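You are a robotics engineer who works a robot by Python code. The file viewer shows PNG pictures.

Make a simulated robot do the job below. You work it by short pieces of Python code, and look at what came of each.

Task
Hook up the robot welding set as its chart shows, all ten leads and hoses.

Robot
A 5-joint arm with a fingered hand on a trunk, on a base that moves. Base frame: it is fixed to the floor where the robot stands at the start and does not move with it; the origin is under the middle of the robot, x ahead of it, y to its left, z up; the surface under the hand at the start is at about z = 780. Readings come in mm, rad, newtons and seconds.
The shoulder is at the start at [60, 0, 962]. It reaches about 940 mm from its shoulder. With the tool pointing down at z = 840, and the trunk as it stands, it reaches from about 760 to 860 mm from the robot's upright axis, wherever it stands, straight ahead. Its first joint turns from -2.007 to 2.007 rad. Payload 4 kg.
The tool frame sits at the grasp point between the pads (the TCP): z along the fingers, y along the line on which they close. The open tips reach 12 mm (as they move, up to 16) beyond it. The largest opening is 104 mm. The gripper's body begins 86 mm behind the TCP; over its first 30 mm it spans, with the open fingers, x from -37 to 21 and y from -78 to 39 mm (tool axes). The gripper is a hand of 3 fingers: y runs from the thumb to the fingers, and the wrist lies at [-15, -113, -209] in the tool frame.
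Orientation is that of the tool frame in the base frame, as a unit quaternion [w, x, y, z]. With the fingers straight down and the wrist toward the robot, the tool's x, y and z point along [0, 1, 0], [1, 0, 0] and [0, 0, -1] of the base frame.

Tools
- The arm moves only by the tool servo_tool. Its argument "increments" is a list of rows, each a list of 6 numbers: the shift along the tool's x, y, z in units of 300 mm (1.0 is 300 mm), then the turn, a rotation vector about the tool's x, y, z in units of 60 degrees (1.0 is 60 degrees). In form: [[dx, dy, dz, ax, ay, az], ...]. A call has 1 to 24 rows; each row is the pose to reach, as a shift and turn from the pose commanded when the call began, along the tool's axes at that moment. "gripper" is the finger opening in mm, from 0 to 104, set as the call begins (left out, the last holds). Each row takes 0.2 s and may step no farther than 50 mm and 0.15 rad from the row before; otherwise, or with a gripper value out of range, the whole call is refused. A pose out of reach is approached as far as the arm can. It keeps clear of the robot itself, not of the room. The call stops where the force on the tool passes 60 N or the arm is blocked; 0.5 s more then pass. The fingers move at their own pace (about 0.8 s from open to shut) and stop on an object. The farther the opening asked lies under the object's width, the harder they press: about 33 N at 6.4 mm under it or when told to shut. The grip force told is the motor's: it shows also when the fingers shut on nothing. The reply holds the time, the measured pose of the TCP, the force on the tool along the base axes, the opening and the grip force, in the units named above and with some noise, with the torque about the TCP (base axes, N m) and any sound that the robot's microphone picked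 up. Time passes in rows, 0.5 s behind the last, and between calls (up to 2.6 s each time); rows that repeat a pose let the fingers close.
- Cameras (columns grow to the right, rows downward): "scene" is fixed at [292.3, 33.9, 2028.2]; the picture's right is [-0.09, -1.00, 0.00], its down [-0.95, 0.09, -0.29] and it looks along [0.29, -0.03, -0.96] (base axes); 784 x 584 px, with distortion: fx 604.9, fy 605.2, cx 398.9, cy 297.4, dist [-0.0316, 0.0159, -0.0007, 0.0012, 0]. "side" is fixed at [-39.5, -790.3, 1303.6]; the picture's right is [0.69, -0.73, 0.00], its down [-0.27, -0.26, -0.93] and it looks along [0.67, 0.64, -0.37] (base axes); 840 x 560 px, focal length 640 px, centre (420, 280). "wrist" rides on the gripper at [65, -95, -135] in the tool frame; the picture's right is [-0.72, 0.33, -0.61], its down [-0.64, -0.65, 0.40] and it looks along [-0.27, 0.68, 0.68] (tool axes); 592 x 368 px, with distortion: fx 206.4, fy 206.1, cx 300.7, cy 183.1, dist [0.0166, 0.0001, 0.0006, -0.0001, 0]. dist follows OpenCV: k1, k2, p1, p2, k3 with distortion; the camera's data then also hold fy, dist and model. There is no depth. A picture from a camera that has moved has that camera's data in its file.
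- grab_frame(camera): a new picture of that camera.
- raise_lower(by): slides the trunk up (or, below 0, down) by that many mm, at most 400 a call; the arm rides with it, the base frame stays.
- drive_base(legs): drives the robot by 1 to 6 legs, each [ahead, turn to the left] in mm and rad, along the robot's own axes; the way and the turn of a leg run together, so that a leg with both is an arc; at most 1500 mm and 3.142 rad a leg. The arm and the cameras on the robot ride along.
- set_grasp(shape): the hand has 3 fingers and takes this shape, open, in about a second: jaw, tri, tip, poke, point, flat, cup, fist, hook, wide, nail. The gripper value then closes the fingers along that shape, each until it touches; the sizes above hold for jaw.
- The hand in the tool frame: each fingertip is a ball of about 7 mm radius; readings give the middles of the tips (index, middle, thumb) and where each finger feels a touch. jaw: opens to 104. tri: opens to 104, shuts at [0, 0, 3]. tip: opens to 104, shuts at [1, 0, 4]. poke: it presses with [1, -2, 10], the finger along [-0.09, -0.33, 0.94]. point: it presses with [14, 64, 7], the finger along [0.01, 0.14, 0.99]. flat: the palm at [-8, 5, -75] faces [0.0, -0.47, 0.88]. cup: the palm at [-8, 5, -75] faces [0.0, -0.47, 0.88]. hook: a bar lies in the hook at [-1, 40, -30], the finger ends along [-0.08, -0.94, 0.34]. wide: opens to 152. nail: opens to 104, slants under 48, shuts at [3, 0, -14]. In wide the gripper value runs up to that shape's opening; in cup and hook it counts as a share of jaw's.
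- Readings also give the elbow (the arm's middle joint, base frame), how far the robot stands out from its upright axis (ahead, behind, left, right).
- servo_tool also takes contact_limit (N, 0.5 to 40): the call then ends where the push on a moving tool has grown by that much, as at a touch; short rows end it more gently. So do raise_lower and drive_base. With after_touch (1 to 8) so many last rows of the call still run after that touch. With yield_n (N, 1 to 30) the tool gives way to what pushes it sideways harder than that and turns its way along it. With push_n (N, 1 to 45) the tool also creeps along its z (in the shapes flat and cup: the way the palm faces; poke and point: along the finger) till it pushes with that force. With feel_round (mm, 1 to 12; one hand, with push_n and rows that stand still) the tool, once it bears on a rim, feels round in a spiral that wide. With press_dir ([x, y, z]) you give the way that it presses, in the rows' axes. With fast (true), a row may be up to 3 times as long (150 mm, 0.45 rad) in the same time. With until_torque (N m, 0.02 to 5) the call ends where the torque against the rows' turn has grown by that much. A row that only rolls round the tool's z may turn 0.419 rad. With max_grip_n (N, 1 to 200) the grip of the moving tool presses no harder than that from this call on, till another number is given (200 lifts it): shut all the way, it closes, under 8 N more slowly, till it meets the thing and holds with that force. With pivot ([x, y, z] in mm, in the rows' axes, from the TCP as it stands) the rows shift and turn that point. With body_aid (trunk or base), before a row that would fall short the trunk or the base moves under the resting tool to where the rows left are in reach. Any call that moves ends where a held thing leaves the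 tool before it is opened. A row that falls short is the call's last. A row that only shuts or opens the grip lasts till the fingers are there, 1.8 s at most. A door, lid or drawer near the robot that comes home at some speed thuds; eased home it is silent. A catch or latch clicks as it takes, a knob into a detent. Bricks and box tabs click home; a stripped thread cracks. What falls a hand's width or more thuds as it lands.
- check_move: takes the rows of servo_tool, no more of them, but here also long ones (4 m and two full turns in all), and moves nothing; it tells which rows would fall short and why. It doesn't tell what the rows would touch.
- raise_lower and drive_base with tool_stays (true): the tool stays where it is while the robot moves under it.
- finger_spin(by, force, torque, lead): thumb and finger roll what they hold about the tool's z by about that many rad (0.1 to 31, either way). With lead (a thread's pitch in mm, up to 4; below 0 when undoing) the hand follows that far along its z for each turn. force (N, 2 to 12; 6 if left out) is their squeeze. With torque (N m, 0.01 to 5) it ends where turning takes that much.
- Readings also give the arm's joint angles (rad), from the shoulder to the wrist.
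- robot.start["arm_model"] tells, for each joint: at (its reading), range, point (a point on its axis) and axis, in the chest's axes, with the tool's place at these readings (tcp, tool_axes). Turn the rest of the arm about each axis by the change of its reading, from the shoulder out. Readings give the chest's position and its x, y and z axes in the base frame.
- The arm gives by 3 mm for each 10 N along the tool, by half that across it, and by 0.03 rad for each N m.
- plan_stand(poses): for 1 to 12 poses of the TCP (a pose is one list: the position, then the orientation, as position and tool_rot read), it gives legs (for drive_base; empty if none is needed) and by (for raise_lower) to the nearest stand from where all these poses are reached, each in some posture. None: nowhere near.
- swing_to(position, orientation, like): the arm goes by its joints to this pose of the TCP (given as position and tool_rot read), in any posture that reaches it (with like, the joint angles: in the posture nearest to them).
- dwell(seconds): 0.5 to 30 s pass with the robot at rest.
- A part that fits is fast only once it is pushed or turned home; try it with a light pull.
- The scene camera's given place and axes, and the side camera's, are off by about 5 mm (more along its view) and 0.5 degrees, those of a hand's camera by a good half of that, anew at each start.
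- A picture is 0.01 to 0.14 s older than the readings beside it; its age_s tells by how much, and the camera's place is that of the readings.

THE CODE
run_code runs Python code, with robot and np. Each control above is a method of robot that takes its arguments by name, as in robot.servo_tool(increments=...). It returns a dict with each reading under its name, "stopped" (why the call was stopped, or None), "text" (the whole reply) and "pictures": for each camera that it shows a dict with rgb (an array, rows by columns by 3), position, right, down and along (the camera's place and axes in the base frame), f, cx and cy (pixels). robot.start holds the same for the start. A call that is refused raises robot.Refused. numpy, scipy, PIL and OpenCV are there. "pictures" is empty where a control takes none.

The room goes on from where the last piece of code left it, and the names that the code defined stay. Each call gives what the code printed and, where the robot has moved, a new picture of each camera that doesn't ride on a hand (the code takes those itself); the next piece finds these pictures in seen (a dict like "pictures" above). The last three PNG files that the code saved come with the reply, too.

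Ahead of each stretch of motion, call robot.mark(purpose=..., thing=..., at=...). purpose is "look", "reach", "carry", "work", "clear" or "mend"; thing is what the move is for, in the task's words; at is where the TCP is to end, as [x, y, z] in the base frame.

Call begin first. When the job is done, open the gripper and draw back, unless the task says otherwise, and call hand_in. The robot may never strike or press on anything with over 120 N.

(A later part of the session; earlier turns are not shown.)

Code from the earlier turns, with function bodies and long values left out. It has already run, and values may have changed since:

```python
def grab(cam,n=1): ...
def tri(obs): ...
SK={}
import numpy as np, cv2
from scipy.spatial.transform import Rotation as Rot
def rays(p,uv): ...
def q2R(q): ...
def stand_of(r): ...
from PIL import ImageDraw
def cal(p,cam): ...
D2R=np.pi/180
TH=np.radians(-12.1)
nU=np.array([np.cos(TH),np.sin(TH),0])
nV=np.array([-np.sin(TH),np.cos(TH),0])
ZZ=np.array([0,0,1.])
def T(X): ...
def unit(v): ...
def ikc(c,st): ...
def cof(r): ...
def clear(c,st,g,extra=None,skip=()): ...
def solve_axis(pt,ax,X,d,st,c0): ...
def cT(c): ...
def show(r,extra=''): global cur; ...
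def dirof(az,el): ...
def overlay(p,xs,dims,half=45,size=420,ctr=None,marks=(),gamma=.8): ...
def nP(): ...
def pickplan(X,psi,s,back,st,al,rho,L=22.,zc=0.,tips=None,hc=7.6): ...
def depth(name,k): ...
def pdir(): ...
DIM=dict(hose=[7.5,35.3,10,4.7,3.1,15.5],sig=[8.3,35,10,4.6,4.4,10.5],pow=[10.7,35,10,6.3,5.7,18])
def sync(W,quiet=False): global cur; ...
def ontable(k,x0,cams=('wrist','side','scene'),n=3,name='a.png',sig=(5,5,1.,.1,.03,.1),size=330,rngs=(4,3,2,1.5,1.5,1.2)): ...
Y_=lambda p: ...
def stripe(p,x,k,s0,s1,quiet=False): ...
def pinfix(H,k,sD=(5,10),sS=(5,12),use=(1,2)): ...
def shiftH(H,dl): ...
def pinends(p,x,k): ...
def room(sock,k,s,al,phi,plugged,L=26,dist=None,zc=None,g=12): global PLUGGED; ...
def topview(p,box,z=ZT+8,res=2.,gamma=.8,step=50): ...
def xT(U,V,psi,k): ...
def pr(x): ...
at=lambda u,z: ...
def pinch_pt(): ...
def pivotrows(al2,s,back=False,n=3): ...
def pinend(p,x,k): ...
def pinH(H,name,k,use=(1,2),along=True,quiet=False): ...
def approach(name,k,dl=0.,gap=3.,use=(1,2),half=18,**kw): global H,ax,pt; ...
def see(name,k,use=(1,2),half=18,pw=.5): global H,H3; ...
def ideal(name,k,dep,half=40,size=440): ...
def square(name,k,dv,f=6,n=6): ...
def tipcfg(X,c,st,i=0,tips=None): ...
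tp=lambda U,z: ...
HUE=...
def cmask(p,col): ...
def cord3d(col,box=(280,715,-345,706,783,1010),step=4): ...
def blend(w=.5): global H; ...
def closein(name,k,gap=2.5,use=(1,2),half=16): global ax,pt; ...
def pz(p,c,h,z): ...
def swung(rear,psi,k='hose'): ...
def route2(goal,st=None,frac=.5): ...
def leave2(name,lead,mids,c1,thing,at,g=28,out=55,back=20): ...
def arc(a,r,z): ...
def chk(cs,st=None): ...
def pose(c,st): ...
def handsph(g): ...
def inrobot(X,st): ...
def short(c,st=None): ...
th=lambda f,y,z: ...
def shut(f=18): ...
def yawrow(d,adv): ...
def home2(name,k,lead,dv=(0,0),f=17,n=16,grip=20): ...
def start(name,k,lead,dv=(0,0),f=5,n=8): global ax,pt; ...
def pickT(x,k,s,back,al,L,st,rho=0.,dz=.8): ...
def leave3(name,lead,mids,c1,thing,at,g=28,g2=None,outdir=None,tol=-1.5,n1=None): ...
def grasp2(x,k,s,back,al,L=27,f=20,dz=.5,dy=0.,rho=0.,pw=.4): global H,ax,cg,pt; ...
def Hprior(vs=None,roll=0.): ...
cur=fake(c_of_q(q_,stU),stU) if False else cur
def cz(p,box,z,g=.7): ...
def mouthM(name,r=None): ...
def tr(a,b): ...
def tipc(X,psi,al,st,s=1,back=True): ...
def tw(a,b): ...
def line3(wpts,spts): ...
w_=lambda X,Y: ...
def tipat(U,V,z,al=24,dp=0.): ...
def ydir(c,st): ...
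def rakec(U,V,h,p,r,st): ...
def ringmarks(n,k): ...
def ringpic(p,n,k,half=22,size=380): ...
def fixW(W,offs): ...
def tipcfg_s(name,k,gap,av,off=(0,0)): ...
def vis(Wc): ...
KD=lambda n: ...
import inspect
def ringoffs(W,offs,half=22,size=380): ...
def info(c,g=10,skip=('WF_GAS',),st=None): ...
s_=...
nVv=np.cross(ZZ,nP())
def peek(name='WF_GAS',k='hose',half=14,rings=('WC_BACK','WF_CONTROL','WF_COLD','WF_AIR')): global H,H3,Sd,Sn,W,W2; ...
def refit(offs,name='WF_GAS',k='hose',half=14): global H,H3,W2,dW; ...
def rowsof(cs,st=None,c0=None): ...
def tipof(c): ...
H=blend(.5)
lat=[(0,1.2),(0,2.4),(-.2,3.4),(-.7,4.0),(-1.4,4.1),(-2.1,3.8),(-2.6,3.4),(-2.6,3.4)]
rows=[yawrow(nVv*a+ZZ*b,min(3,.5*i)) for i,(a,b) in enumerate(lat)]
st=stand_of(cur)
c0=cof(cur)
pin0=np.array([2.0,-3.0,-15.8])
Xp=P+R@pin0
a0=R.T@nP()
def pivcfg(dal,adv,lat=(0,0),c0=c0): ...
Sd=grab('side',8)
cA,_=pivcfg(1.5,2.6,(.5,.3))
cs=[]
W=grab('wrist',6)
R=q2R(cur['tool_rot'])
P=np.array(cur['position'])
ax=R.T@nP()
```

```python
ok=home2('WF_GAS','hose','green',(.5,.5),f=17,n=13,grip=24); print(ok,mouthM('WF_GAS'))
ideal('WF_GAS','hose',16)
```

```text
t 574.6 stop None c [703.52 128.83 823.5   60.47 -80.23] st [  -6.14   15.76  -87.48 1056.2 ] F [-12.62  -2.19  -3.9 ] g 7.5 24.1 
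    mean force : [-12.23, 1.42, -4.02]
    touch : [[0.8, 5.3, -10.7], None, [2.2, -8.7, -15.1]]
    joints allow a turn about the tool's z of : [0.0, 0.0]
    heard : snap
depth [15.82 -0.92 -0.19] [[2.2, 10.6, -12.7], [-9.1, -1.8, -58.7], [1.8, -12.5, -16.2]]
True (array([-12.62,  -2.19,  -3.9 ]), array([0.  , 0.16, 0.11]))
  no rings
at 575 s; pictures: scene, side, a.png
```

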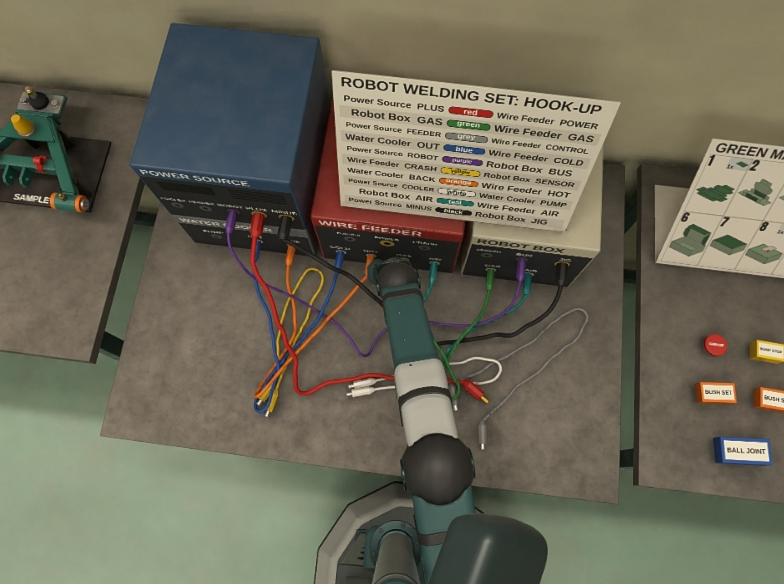

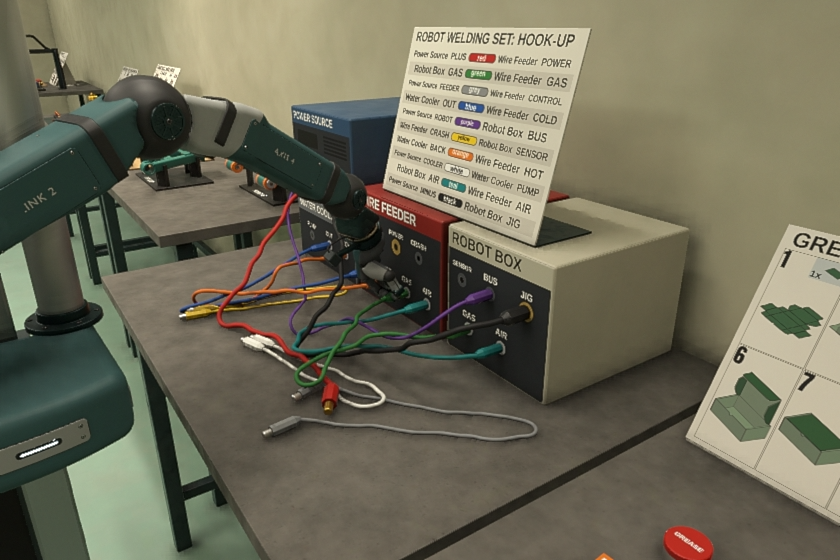

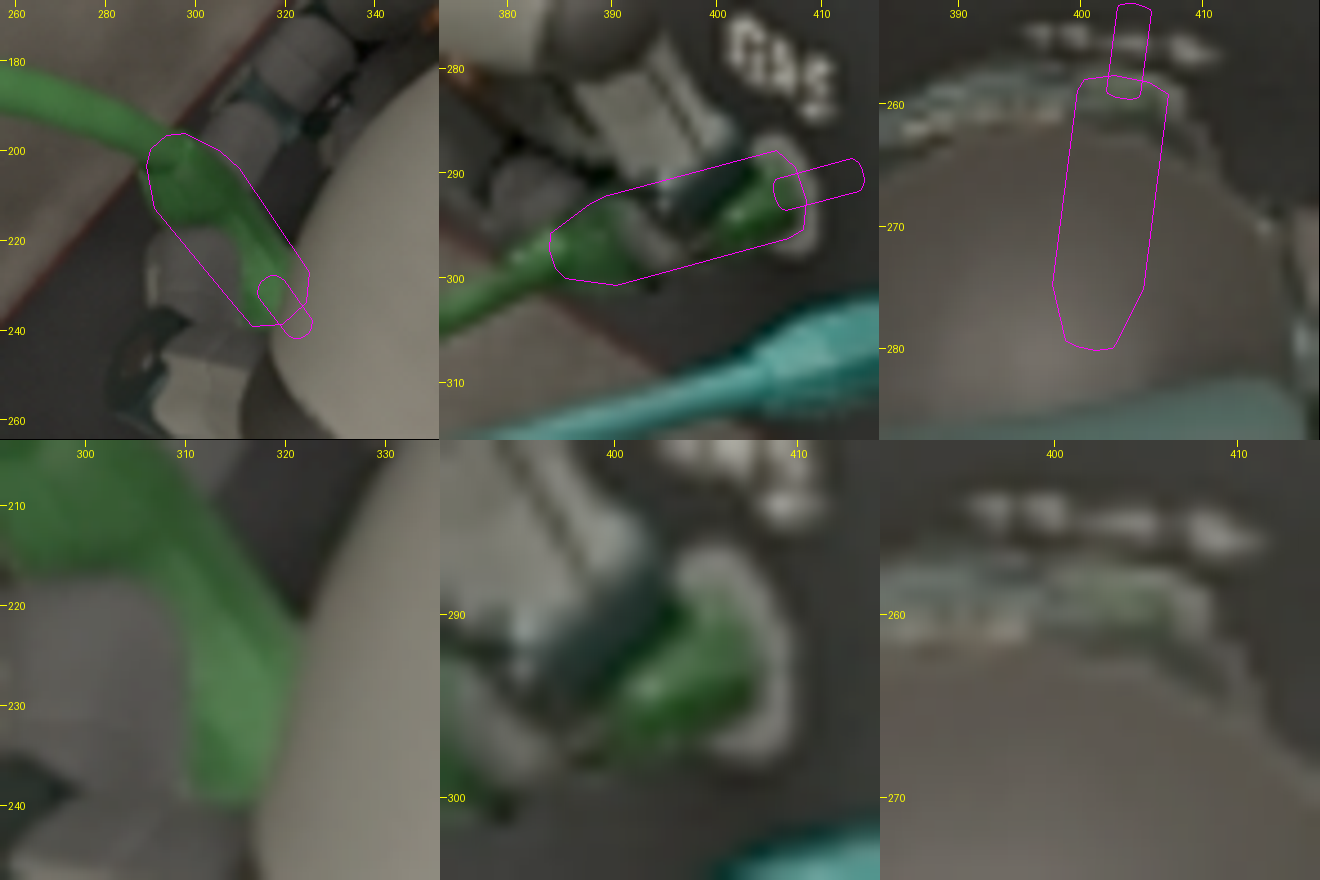

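```python
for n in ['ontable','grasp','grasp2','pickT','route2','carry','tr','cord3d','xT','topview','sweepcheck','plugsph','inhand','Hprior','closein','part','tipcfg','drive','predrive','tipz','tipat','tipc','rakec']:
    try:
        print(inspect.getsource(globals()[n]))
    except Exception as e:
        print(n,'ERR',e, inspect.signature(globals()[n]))
Sd=grab('side',8); Sn=grab('scene',8)
cz(Sn,(420,320,540,460),7,.8).save('a.png'); cz(Sd,(230,320,420,450),6,.8).save('b.png')
```

```text
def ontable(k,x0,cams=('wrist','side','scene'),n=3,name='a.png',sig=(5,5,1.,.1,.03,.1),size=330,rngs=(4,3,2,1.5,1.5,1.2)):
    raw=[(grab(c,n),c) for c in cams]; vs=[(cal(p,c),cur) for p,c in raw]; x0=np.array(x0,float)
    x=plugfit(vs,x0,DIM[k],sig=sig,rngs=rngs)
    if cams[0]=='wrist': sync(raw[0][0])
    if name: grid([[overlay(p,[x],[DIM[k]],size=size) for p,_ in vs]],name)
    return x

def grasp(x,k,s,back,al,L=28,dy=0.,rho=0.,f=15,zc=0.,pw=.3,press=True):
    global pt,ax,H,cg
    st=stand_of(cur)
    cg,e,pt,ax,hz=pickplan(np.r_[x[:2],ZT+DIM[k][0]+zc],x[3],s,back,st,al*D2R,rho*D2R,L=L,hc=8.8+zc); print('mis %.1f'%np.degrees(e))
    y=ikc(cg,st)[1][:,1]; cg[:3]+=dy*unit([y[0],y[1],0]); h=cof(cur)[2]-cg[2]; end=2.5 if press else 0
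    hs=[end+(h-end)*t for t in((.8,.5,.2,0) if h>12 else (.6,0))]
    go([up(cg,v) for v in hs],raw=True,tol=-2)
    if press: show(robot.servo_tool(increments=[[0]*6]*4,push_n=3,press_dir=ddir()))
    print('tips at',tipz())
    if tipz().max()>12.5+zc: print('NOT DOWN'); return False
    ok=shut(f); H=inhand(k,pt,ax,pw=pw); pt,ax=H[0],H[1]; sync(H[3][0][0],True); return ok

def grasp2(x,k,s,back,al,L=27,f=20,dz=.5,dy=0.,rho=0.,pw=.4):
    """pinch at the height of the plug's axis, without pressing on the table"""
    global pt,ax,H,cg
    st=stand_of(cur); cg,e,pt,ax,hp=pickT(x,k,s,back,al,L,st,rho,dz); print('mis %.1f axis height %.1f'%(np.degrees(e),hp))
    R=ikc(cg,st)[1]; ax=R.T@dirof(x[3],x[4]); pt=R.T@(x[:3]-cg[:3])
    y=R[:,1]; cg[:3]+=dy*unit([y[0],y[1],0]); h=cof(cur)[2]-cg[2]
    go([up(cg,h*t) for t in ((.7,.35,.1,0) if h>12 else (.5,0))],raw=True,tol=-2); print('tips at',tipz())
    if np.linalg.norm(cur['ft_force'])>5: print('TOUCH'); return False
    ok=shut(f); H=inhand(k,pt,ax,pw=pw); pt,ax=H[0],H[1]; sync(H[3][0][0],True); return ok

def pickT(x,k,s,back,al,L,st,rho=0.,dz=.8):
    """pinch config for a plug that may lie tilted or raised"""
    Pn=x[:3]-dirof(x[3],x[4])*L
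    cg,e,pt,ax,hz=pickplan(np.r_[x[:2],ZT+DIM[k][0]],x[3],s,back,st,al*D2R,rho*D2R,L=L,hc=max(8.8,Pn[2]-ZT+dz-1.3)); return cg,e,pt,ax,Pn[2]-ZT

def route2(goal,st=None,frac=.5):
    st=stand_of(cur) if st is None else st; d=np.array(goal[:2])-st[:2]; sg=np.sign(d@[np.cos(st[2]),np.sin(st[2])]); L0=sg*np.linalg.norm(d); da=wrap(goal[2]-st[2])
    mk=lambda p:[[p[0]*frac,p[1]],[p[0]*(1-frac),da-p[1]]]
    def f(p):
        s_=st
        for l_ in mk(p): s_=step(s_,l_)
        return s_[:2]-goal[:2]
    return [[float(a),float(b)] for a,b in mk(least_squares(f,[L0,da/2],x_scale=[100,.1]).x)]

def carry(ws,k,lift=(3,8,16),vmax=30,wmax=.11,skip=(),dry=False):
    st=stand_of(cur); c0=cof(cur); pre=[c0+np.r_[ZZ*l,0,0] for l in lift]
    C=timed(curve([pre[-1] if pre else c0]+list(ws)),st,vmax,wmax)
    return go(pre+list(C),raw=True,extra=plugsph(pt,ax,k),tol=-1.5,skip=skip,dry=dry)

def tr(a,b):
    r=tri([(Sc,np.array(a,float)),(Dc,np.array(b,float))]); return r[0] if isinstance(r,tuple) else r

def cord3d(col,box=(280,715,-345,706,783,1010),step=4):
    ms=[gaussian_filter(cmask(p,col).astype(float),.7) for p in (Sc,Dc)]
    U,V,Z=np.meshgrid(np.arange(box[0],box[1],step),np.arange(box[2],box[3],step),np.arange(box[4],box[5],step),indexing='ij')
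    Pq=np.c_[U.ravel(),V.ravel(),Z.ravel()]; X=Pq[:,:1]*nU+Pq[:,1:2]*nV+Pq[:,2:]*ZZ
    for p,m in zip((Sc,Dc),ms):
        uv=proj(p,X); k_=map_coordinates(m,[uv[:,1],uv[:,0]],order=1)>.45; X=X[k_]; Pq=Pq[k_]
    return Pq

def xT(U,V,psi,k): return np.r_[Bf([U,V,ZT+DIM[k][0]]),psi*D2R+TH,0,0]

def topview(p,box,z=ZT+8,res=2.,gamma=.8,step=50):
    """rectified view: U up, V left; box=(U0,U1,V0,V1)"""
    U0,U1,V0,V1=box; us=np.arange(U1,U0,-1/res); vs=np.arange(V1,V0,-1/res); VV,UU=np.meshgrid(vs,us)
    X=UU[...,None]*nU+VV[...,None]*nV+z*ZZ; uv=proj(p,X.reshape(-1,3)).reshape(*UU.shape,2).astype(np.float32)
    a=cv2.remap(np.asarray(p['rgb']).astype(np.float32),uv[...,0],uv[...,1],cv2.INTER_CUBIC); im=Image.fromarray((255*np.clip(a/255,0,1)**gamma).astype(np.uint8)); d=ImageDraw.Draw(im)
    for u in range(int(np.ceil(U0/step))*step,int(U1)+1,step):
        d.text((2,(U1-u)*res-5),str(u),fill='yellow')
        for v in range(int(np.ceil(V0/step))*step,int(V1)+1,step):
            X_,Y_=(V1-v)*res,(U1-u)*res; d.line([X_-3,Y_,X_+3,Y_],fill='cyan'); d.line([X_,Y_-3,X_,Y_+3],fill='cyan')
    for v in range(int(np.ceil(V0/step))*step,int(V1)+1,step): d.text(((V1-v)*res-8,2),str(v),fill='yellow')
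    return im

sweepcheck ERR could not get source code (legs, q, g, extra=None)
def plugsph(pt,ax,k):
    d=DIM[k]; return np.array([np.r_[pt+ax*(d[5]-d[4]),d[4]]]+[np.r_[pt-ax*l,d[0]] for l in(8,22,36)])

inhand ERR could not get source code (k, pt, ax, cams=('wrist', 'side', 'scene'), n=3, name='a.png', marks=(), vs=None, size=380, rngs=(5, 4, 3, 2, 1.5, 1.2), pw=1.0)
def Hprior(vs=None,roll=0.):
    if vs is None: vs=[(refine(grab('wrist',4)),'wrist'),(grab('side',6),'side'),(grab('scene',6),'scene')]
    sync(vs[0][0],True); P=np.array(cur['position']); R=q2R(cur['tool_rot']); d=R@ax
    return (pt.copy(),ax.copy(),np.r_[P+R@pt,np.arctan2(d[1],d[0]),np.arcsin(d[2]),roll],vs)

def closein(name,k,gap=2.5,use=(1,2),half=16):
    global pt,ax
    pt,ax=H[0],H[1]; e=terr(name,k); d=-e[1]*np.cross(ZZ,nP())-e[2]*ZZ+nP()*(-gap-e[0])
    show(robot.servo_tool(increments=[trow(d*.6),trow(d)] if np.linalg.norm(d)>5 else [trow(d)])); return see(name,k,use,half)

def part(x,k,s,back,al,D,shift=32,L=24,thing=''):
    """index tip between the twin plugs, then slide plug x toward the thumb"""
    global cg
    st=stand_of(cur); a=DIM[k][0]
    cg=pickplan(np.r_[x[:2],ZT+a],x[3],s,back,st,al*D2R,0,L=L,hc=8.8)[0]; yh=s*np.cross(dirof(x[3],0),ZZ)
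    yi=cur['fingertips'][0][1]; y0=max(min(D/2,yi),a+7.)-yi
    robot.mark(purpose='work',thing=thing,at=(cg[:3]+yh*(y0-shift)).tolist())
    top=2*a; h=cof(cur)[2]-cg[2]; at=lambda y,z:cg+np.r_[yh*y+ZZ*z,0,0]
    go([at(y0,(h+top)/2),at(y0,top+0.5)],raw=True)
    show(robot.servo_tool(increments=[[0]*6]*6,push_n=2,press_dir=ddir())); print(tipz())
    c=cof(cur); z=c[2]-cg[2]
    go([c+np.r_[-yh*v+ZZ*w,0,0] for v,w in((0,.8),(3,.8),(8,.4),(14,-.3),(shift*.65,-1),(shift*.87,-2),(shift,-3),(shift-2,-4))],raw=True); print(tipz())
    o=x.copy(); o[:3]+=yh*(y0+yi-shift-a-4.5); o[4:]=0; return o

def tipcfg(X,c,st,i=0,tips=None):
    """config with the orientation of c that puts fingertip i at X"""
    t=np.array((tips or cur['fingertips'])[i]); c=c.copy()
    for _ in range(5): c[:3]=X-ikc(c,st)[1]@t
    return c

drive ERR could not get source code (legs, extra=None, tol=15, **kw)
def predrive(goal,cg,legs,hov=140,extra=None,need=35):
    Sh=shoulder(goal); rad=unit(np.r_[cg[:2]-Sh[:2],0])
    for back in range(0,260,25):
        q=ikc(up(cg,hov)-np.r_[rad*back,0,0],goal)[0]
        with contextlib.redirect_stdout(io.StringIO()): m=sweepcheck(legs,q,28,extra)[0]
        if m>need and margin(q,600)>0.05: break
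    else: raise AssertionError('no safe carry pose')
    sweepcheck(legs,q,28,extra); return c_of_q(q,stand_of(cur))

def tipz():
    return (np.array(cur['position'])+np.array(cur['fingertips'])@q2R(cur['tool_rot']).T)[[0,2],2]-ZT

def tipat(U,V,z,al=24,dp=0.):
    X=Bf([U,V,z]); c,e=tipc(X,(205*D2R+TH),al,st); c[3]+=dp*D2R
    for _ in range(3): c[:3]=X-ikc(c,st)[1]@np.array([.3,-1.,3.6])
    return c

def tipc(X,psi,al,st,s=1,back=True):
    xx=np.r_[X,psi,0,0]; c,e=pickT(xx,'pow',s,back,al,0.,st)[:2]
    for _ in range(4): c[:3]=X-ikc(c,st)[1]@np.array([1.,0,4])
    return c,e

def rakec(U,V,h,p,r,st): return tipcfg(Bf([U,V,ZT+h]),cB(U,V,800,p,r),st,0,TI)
at 575 s; pictures: a.png, b.png
```

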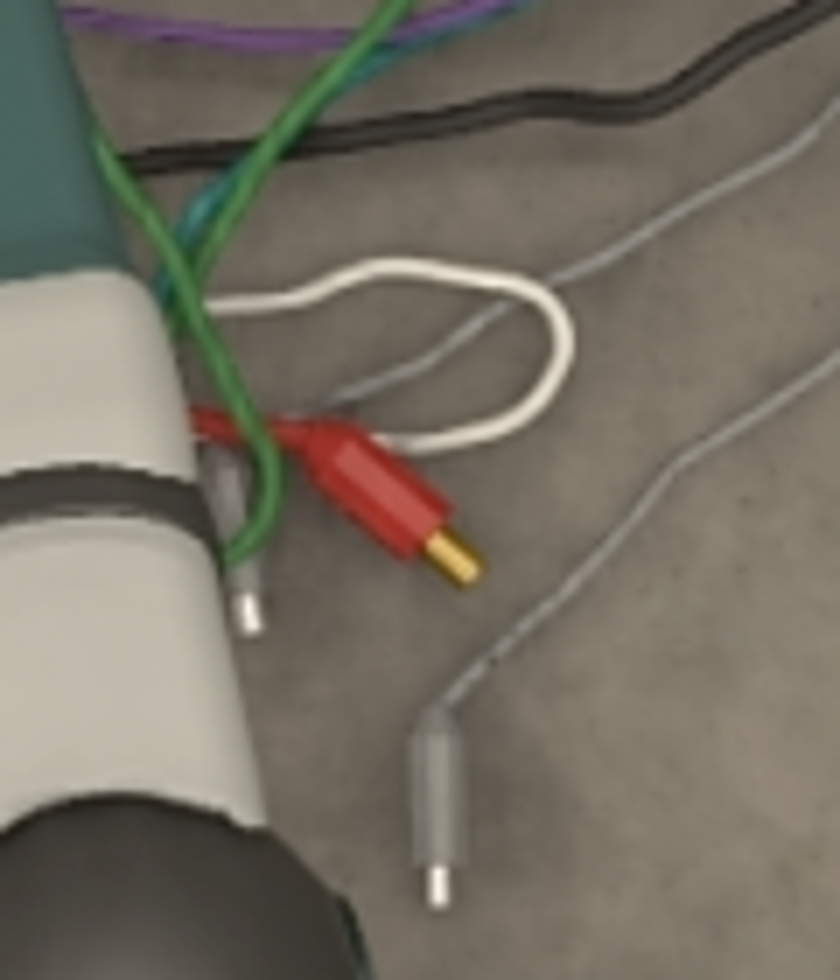

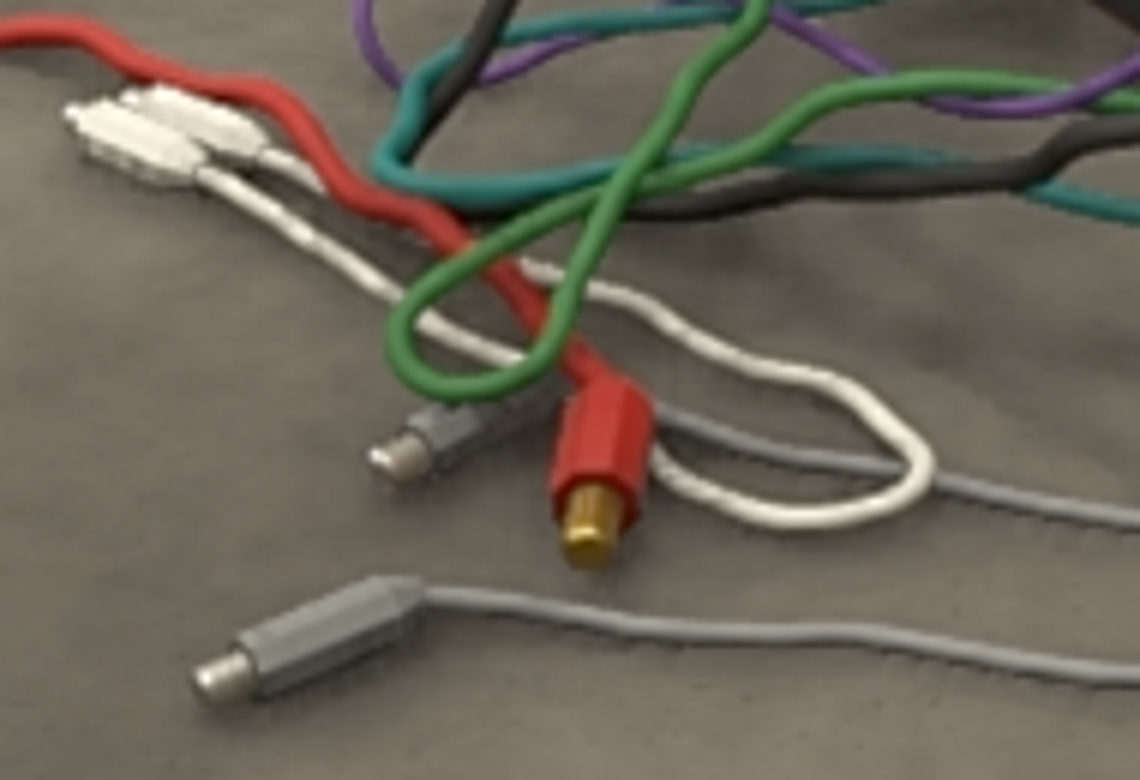

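```python
Sc=cal(Sn,'scene'); Dc=cal(Sd,'side')
def uvS(x,y): return (420+x/7-.5,320+y/7-.5)
def uvD(x,y): return (230+x/6-.5,320+y/6-.5)
tip=tr(uvS(470,575),uvD(588,548)); rear=tr(uvS(300,435),uvD(600,385)); print(T(tip),T(rear))
d=unit(tip-rear); x0=np.r_[tip-d*18.3,np.arctan2(d[1],d[0]),np.arcsin(d[2]),0]
xr=ontable('pow',x0,cams=('side','scene'),sig=(5,5,4,.15,.15,.2),size=450)
print(T(xr[:3]),np.degrees(xr[3]-TH),np.degrees(xr[4]))
G=cord3d('green',box=(330,715,-120,200,783,900),step=3)
import matplotlib; matplotlib.use('Agg'); import matplotlib.pyplot as plt
fig,axs=plt.subplots(1,2,figsize=(12,6)); s_=axs[0].scatter(-G[:,1],G[:,0],c=G[:,2],s=6); plt.colorbar(s_); axs[0].set_aspect('equal'); axs[1].scatter(G[:,0],G[:,2],c=G[:,1],s=6); fig.savefig('b.png',dpi=80)
```

```text
[450.34 -71.22 790.39] [483.17 -16.7  797.03]
  fit face [459.9  -57.53 792.25] az -123.6 el -4.4 roll -0 n [75, 66] med 0.53 sd [0.17 0.17 0.21] [0.21 0.46] 
[459.9  -57.53 792.25] -123.61786247362308 -4.367696154461553
Traceback (most recent call last):
  File "code292", line 9, in <module>
    import matplotlib; matplotlib.use('Agg'); import matplotlib.pyplot as plt
    ^^^^^^^^^^^^^^^^^
ModuleNotFoundError: No module named 'matplotlib'
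at 575 s; pictures: a.png
```

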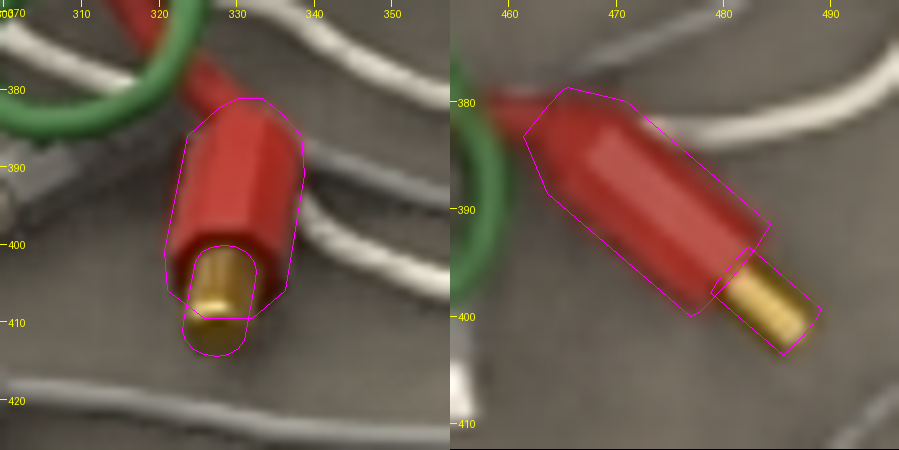

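```python
def cordmap(cols,box,res=2.,nm='b.png',pts=None):
    U0,U1,V0,V1=box; im=topview(Sc,box,res=res); d=ImageDraw.Draw(im); out={}
    for col in cols:
        G=cord3d(col,box=(U0,min(U1,715),V0,V1,783,1000),step=4); out[col]=G
        for u,v,z in G:
            t=np.clip((z-780)/120,0,1); X_,Y_=(V1-v)*res,(U1-u)*res; d.point([X_,Y_],fill=(int(255*t),int(255*(1-abs(2*t-1))),int(255*(1-t))))
    im.save(nm); return out
import inspect
G=cord3d('green',box=(330,715,-120,200,783,900),step=3)
for u in range(390,700,20):
    m=(abs(G[:,0]-u)<3)
    if m.any():
        g=G[m]; o=np.argsort(g[:,1]); g=g[o]; sp=np.split(g,np.where(np.diff(g[:,1])>7)[0]+1); print(u,[tuple(s.mean(0)[1:].round()) for s in sp])
print(G[:,0].min())
st=stand_of(cur)
for s in (1,-1):
  for back in (True,False):
    for al in (25,35,45):
        try:
            cg,e,p_,a_,hp=pickT(xr,'pow',s,back,al,27,st); print(s,back,al,'mis %.1f'%np.degrees(e),info(cg,36,()),round(hp,1))
        except Exception as ex: print(s,back,al,ex)
```

```text
450 [(np.float64(-4.0), np.float64(812.0))]
470 [(np.float64(-7.0), np.float64(819.0))]
490 [(np.float64(7.0), np.float64(824.0))]
510 [(np.float64(22.0), np.float64(826.0))]
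530 [(np.float64(24.0), np.float64(836.0))]
550 [(np.float64(7.0), np.float64(865.0)), (np.float64(46.0), np.float64(820.0))]
570 [(np.float64(-6.0), np.float64(850.0))]
590 [(np.float64(-20.0), np.float64(852.0))]
630 [(np.float64(-40.0), np.float64(843.0))]
650 [(np.float64(-48.0), np.float64(846.0))]
690 [(np.float64(-51.0), np.float64(831.0))]
444
1 True 25 mis 9.0 (array([ 472.7,  -39.2,  779.8,  133.6, -142.2]), 're 631 m 0.35', [('tips', 6.2), ('table', 6.8), ('RB', 58.1)]) 13.7
1 True 35 mis 1.2 (array([ 470.9,  -40.9,  780.8,  139.1, -130.7]), 're 653 m 0.21', [('table', 6.1), ('tips', 6.2), ('RB', 38.8)]) 13.7
1 True 45 mis -4.7 (array([ 469. ,  -42.1,  782.2,  145.6, -121. ]), 're 676 m 0.02', [('table', 2.5), ('tips', 6.1), ('RB', 20.2)]) 13.7
1 False 25 mis -178.1 (array([477.5, -31.2, 779.8,  46.4,  37.8]), 're 344 m 0.24', [('tips', 6.2), ('table', 6.8), ('RB_GAS', 132.4)]) 13.7
1 False 35 mis -186.3 (array([479.6, -29.8, 780.8,  40.9,  49.3]), 're 331 m 0.20', [('table', 6.1), ('tips', 6.2), ('RB_GAS', 140.3)]) 13.7
1 False 45 mis 167.8 (array([481.6, -28.8, 782.2,  34.4,  59. ]), 're 323 m 0.17', [('table', 2.5), ('tips', 6.1), ('RB_GAS', 144.7)]) 13.7
-1 True 25 mis -116.4 (array([470.8, -28.5, 781.3, 133.6, 142.2]), 're 615 m 0.39', [('tips', 6.2), ('table', 7.0), ('RB_BUS', 23.1)]) 13.7
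-1 True 35 mis -109.1 (array([468.7, -27.4, 782.9, 139.1, 130.7]), 're 635 m 0.25', [('tips', 6.2), ('table', 6.8), ('RB_GAS', 19.6)]) 13.7
-1 True 45 mis -103.8 (array([466.8, -26.7, 784.8, 145.6, 121. ]), 're 657 m 0.08', [('RB_GAS', -3.5), ('RB_BUS', 4.9), ('tips', 6.2)]) 13.7
-1 False 25 mis 64.4 (array([479. , -41.6, 781.3,  46.4, -37.8]), 're 356 m 0.28', [('tips', 6.2), ('table', 7.0), ('RB_GAS', 138.3)]) 13.7
-1 False 35 mis 73.1 (array([481.3, -42.5, 782.9,  40.9, -49.3]), 're 342 m 0.23', [('tips', 6.2), ('table', 6.8), ('RB_GAS', 143.2)]) 13.7
-1 False 45 mis 79.6 (array([483.4, -42.9, 784.8,  34.4, -59. ]), 're 330 m 0.19', [('tips', 6.2), ('table', 6.6), ('RB_GAS', 148.7)]) 13.7
at 575 s; pictures: none, as the robot has not moved
```

```python
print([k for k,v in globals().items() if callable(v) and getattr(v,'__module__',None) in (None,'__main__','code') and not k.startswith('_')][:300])
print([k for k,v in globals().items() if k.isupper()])
tip=tr(uvS(250,628),uvD(380,460)); rear=tr(uvS(222,440),uvD(545,385)); print(T(tip),T(rear))
xg1=ontable('sig',np.r_[tip+unit(rear-tip)*11.8,np.arctan2(*(tip-rear)[1::-1]),0,0],cams=('side','scene'),sig=(5,5,2,.15,.1,.2),size=450)
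topview(Sc,(330,720,-220,120),res=2.6).save('b.png')
topview(Dc,(330,720,-220,120),res=2.6).save('c.png')
```

```text
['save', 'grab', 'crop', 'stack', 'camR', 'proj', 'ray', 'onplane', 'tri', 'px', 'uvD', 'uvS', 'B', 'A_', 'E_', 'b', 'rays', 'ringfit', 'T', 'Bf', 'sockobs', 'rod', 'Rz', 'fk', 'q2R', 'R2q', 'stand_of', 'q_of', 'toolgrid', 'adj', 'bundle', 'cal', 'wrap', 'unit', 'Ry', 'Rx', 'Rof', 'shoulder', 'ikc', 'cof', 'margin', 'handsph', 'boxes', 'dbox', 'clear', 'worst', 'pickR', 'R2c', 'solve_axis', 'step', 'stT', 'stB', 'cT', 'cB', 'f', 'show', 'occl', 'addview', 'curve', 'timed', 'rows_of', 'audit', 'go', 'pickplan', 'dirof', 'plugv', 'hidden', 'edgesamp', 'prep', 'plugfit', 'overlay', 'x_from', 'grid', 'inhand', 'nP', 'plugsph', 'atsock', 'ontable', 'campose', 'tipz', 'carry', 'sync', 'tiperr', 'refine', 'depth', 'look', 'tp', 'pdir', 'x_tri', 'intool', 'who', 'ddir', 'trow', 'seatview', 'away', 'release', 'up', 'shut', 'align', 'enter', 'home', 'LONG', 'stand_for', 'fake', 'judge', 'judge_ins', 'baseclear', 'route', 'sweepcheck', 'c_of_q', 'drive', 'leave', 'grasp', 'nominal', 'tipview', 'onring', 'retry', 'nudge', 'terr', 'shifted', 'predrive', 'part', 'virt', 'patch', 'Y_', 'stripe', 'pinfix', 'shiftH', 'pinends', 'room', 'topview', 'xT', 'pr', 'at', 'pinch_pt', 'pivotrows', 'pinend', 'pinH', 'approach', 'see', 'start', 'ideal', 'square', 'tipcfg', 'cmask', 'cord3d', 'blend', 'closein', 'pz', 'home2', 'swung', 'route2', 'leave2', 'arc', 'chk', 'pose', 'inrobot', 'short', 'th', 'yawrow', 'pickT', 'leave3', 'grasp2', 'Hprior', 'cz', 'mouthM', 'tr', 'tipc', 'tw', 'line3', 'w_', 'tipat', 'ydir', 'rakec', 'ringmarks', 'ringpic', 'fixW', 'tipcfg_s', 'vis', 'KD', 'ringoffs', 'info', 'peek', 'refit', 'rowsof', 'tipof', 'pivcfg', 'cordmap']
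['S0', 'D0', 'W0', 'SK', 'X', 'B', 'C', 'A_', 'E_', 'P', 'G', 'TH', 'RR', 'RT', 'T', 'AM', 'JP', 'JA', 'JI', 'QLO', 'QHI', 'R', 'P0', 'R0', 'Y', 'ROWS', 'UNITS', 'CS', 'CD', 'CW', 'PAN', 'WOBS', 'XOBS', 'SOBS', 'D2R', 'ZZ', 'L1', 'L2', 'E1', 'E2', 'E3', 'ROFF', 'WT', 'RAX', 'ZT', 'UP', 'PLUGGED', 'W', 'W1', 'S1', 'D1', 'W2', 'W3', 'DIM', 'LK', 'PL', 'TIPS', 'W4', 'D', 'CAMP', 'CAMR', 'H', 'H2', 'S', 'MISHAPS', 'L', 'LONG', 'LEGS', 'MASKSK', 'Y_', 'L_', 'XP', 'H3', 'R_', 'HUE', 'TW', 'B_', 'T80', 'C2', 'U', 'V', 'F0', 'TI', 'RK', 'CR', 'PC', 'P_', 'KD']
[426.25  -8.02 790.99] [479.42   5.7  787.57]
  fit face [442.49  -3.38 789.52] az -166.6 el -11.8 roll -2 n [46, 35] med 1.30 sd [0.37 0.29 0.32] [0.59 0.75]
at 575 s; pictures: a.png, b.png, c.png
```

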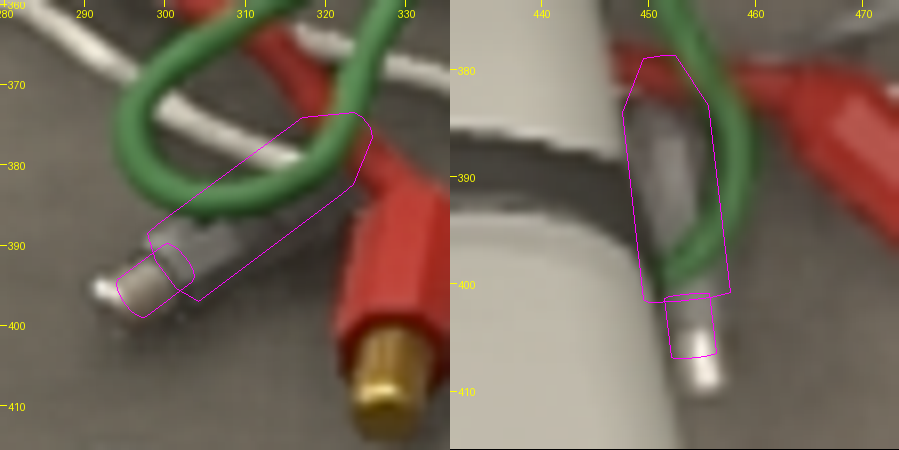

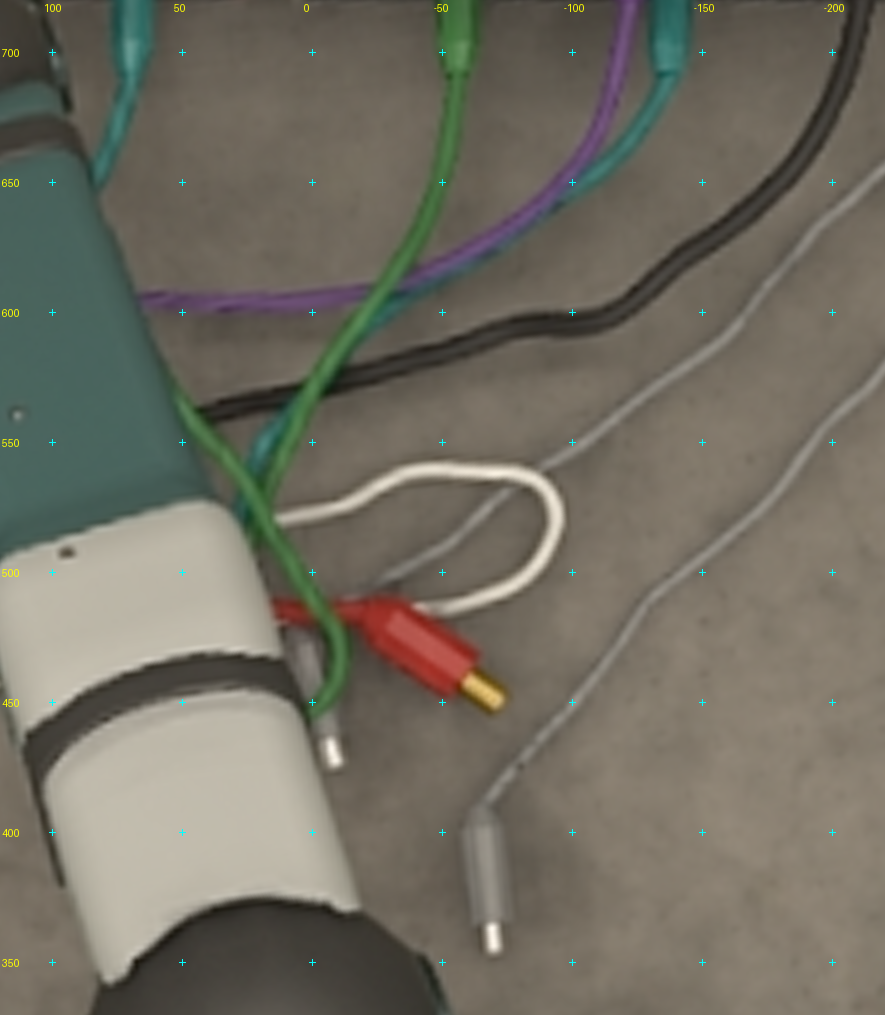

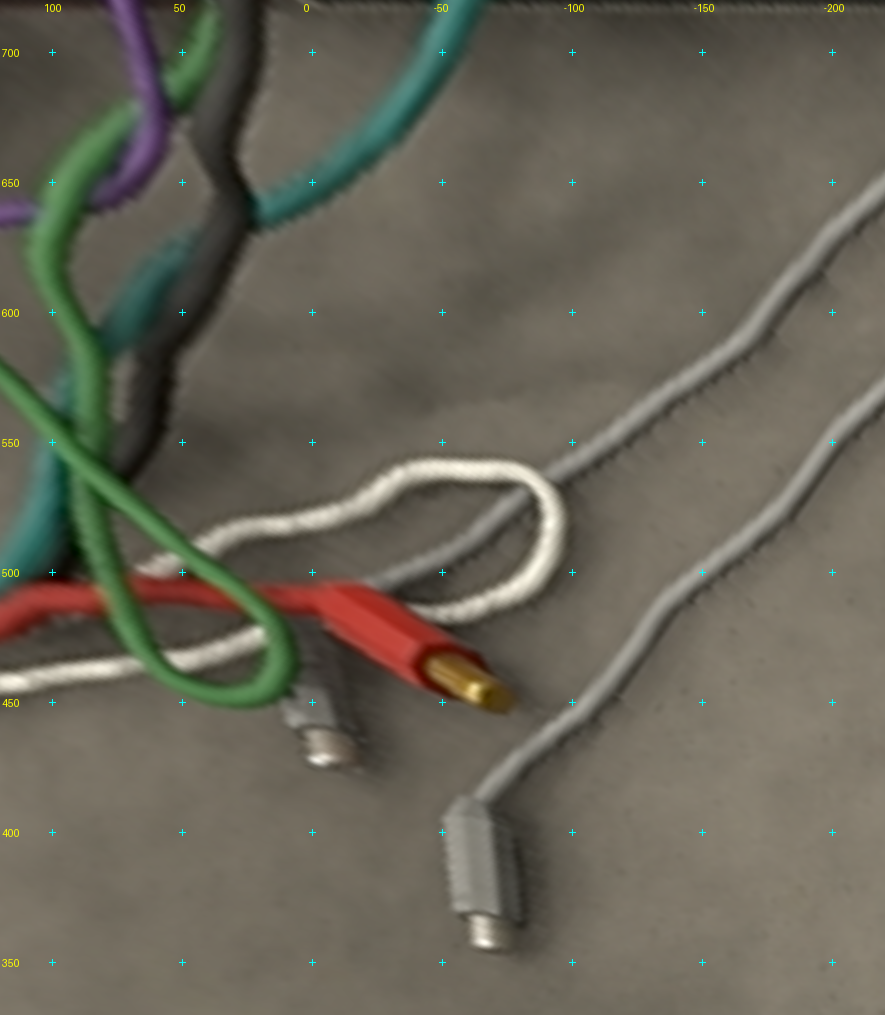

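```python
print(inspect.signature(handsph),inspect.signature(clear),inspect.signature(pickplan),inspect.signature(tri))
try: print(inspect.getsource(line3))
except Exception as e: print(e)
print(HUE)
def dens(P,n=200):
    P=np.array(P,float); s=np.r_[0,np.cumsum(np.linalg.norm(np.diff(P,axis=0),axis=1))]; t=np.linspace(0,s[-1],n); return np.c_[[np.interp(t,s,P[:,i]) for i in range(P.shape[1])]].T
def match(ps,pd,n=120,Sc_=None,Dc_=None):
    """two image polylines of one cord, same sense -> 3D by monotone epipolar matching"""
    A=Sc_ or Sc; B_=Dc_ or Dc; a=dens(ps,n); b=dens(pd,n)
    ra=np.array([unit(np.ravel(rays(A,u[None]))) for u in a]); rb=np.array([unit(np.ravel(rays(B_,u[None]))) for u in b])
    oa=np.array(A['position']); ob=np.array(B_['position']); w=ob-oa
    cr=np.cross(ra[:,None],rb[None]); nn=np.linalg.norm(cr,axis=2); E=np.abs(cr@w)/nn
    Cst=E.copy()
    for i in range(n):
        for j in range(n):
            if i or j: Cst[i,j]+=min(Cst[i-1,j] if i else 1e9,Cst[i,j-1] if j else 1e9,Cst[i-1,j-1] if i and j else 1e9)
    i=j=n-1; out=[]
    while True:
        t=np.cross(w,rb[j])@cr[i,j]/nn[i,j]**2; out.append(np.r_[T(oa+t*ra[i]),E[i,j]])
        if i==0 and j==0: break
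        o=[(Cst[i-1,j-1] if i and j else 1e9,-1,-1),(Cst[i-1,j] if i else 1e9,-1,0),(Cst[i,j-1] if j else 1e9,0,-1)]; _,di,dj=min(o); i+=di; j+=dj
    return np.array(out[::-1])
gl=match([uvS(*p) for p in [(235,560),(265,530),(275,480),(250,415),(205,330),(150,215),(100,140)]],[uvD(*p) for p in [(440,388),(490,388),(540,360),(580,270),(630,180),(700,70),(760,15)]])
print(gl[::12].round(0))
g2=match([uvS(*p) for p in [(185,300),(250,180),(320,90),(400,0)]],[uvD(*p) for p in [(560,215),(750,160),(830,95),(940,78),(1080,95)]]); print(g2[::15].round(0))
bk=match([uvS(*p) for p in [(130,160),(330,138),(540,100),(650,105),(760,35),(830,0)]],[uvD(*p) for p in [(620,210),(700,208),(800,183),(1020,180),(1080,135),(1140,125)]]); print(bk[::15].round(0))
hs=handsph(36); print(type(hs),np.shape(hs))
```

```text
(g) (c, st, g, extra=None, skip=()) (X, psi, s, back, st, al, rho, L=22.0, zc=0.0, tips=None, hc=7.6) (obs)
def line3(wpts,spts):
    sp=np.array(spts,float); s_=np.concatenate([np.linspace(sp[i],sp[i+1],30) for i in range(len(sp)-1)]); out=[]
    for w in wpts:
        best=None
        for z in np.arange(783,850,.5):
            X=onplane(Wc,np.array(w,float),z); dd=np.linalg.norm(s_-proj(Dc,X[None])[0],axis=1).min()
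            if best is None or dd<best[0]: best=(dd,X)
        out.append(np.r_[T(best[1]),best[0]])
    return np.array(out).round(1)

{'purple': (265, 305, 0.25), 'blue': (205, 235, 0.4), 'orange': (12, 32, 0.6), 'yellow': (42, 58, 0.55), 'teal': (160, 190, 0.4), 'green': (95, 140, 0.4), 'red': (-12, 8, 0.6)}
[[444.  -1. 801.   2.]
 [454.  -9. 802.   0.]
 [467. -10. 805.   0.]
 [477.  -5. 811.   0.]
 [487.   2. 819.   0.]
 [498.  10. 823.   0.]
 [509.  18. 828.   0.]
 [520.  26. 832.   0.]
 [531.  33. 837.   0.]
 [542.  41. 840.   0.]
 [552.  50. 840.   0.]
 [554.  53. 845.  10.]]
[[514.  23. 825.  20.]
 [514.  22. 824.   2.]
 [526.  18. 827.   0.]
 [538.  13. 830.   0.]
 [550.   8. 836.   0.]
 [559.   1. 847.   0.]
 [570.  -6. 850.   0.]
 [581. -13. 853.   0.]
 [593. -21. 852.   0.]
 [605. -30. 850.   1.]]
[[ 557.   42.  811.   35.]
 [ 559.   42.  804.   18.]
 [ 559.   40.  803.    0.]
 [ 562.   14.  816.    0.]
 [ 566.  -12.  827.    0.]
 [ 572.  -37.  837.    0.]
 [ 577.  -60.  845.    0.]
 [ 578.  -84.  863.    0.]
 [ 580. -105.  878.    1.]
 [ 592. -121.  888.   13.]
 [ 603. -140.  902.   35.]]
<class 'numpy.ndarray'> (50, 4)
at 575 s; pictures: none, as the robot has not moved
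```

```python
def Bp(P): P=np.atleast_2d(np.array(P,float)); return P[:,:1]*nU+P[:,1:2]*nV+P[:,2:3]*ZZ
def cloud(P,r,n=60): Q=Bp(dens(np.array(P)[:,:3],n)); return np.c_[Q,np.full(len(Q),r)]
def plugcloud(x,k):
    d=DIM[k]; a=dirof(x[3],x[4]); return np.array([np.r_[x[:3]+a*l,d[4]] for l in (d[5]-3,d[5]/2)]+[np.r_[x[:3]-a*l,d[0]] for l in (5,12,19,26,33)]+[np.r_[x[:3]-a*42,(d[0]+d[3])/2]])
def hclear(c,g,obs,st=None,detail=False):
    st=stand_of(cur) if st is None else st; R=ikc(c,st)[1]; hs=handsph(g); X=c[:3]+hs[:,:3]@R.T; o={}
    for n,Q in obs.items():
        D_=np.linalg.norm(X[:,None]-Q[None,:,:3],axis=2)-hs[:,3:4]-Q[None,:,3]; i=np.unravel_index(D_.argmin(),D_.shape); o[n]=(round(float(D_.min()),1),int(i[0]))
    return o
print(handsph(36).round(0))
OB={'grn':cloud(np.r_[[[455,30,812],[442,15,803]],gl[:-10,:3]],4),'grn2':cloud(np.r_[[[455,30,812],[480,30,818]],g2[15:,:3]],4),'blk':cloud(np.r_[bk[30:-20,:3],[[640,-160,900],[680,-172,912]]],5),'g1':plugcloud(xT(438,-5,194,'sig'),'sig'),'wht':cloud([[470,10,790],[480,-30,784],[485,-55,784],[495,-80,784],[520,-95,784],[538,-75,788],[538,-35,784],[520,5,784]],3),'gc':cloud([[485,-5,784],[495,-25,784],[515,-60,784],[550,-110,784]],2.6)}
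st=stand_of(cur)
for L_ in (22,27):
  for al in (20,28,35,42):
    cg,e,p_,a_,hp=pickT(xr,'pow',1,True,al,L_,st,dz=0); print(L_,al,'mis %.0f'%np.degrees(e),cT(cg).round(),hclear(cg,35,OB))
```

```text
[[   2.   25.  -15.    7.]
 [  -9.   -4.  -48.    7.]
 [   2.  -26.  -15.    7.]
 [   2.   33.  -17.    8.]
 [   2.   38.  -19.    8.]
 [   3.   44.  -21.    8.]
 [   3.   44.  -21.    8.]
 [   6.   45.  -32.    8.]
 [   8.   46.  -44.    8.]
 [   8.   46.  -44.    9.]
 [   9.   39.  -56.    9.]
 [  11.   33.  -68.    9.]
 [  12.   27.  -80.    9.]
 [   2.  -33.  -17.    8.]
 [   1.  -40.  -18.    8.]
 [   1.  -47.  -19.    8.]
 [   1.  -47.  -19.   10.]
 [   1.  -48.  -32.   10.]
 [   0.  -50.  -44.   10.]
 [   0.  -51.  -57.   10.]
 [   0.  -51.  -57.   14.]
 [   0.  -39.  -72.   14.]
 [   0.  -28.  -88.   14.]
 [  -6.    3.  -31.    8.]
 [ -10.   18.  -30.    8.]
 [ -14.   32.  -28.    8.]
 [ -14.   32.  -28.    9.]
 [ -16.   31.  -45.    9.]
 [ -18.   30.  -61.    9.]
 [ -20.   29.  -78.    9.]
 [ -17.   18.  -90.   21.]
 [ -17.    1.  -98.   21.]
 [ -17.  -16. -106.   21.]
 [ -17.  -33. -114.   21.]
 [ -17.  -50. -122.   21.]
 [   2.   18.  -90.   21.]
 [   2.    1.  -98.   21.]
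 [   2.  -16. -106.   21.]
 [   2.  -33. -114.   21.]
 [   2.  -50. -122.   21.]
 [ -15.  -68. -148.   38.]
 [ -15.  -79. -163.   38.]
 [ -15.  -90. -178.   38.]
 [ -15. -113. -209.   45.]
 [  66. -100. -140.   12.]
 [  70. -110. -150.   13.]
 [  58. -104. -150.    7.]
 [  45. -103. -158.    7.]
 [  33. -101. -167.    7.]
 [  20. -100. -175.    7.]]
22 20 mis 13 [ 471.  -42.  778.  131. -149.] {'grn': (-8.2, 26), 'grn2': (18.4, 28), 'blk': (28.0, 20), 'g1': (-3.3, 26), 'wht': (4.5, 2), 'gc': (0.6, 14)}
22 28 mis 6 [ 469.  -44.  779.  135. -139.] {'grn': (-7.5, 26), 'grn2': (8.4, 34), 'blk': (27.0, 20), 'g1': (-7.0, 26), 'wht': (3.0, 2), 'gc': (-0.5, 16)}
22 35 mis 1 [ 468.  -45.  780.  139. -131.] {'grn': (-4.3, 26), 'grn2': (-3.1, 34), 'blk': (19.1, 34), 'g1': (-9.8, 26), 'wht': (1.9, 2), 'gc': (-0.4, 16)}
22 42 mis -4 [ 467.  -46.  781.  144. -124.] {'grn': (-12.3, 31), 'grn2': (-14.4, 34), 'blk': (8.7, 34), 'g1': (-11.9, 26), 'wht': (0.8, 24), 'gc': (0.2, 16)}
27 20 mis 14 [ 473.  -38.  779.  131. -149.] {'grn': (-10.6, 26), 'grn2': (15.0, 28), 'blk': (24.2, 20), 'g1': (-4.7, 26), 'wht': (7.7, 2), 'gc': (0.1, 13)}
27 28 mis 6 [ 472.  -40.  779.  135. -139.] {'grn': (-7.1, 24), 'grn2': (6.2, 28), 'blk': (23.1, 20), 'g1': (-7.9, 26), 'wht': (5.3, 24), 'gc': (0.6, 13)}
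27 35 mis 1 [ 471.  -41.  780.  139. -131.] {'grn': (-4.8, 24), 'grn2': (-3.0, 34), 'blk': (20.5, 34), 'g1': (-10.3, 26), 'wht': (2.0, 24), 'gc': (-0.3, 16)}
27 42 mis -3 [ 470.  -42.  781.  144. -124.] {'grn': (-13.9, 31), 'grn2': (-12.5, 34), 'blk': (10.8, 34), 'g1': (-12.7, 26), 'wht': (-1.0, 24), 'gc': (-0.8, 16)}
at 575 s; pictures: none, as the robot has not moved
```

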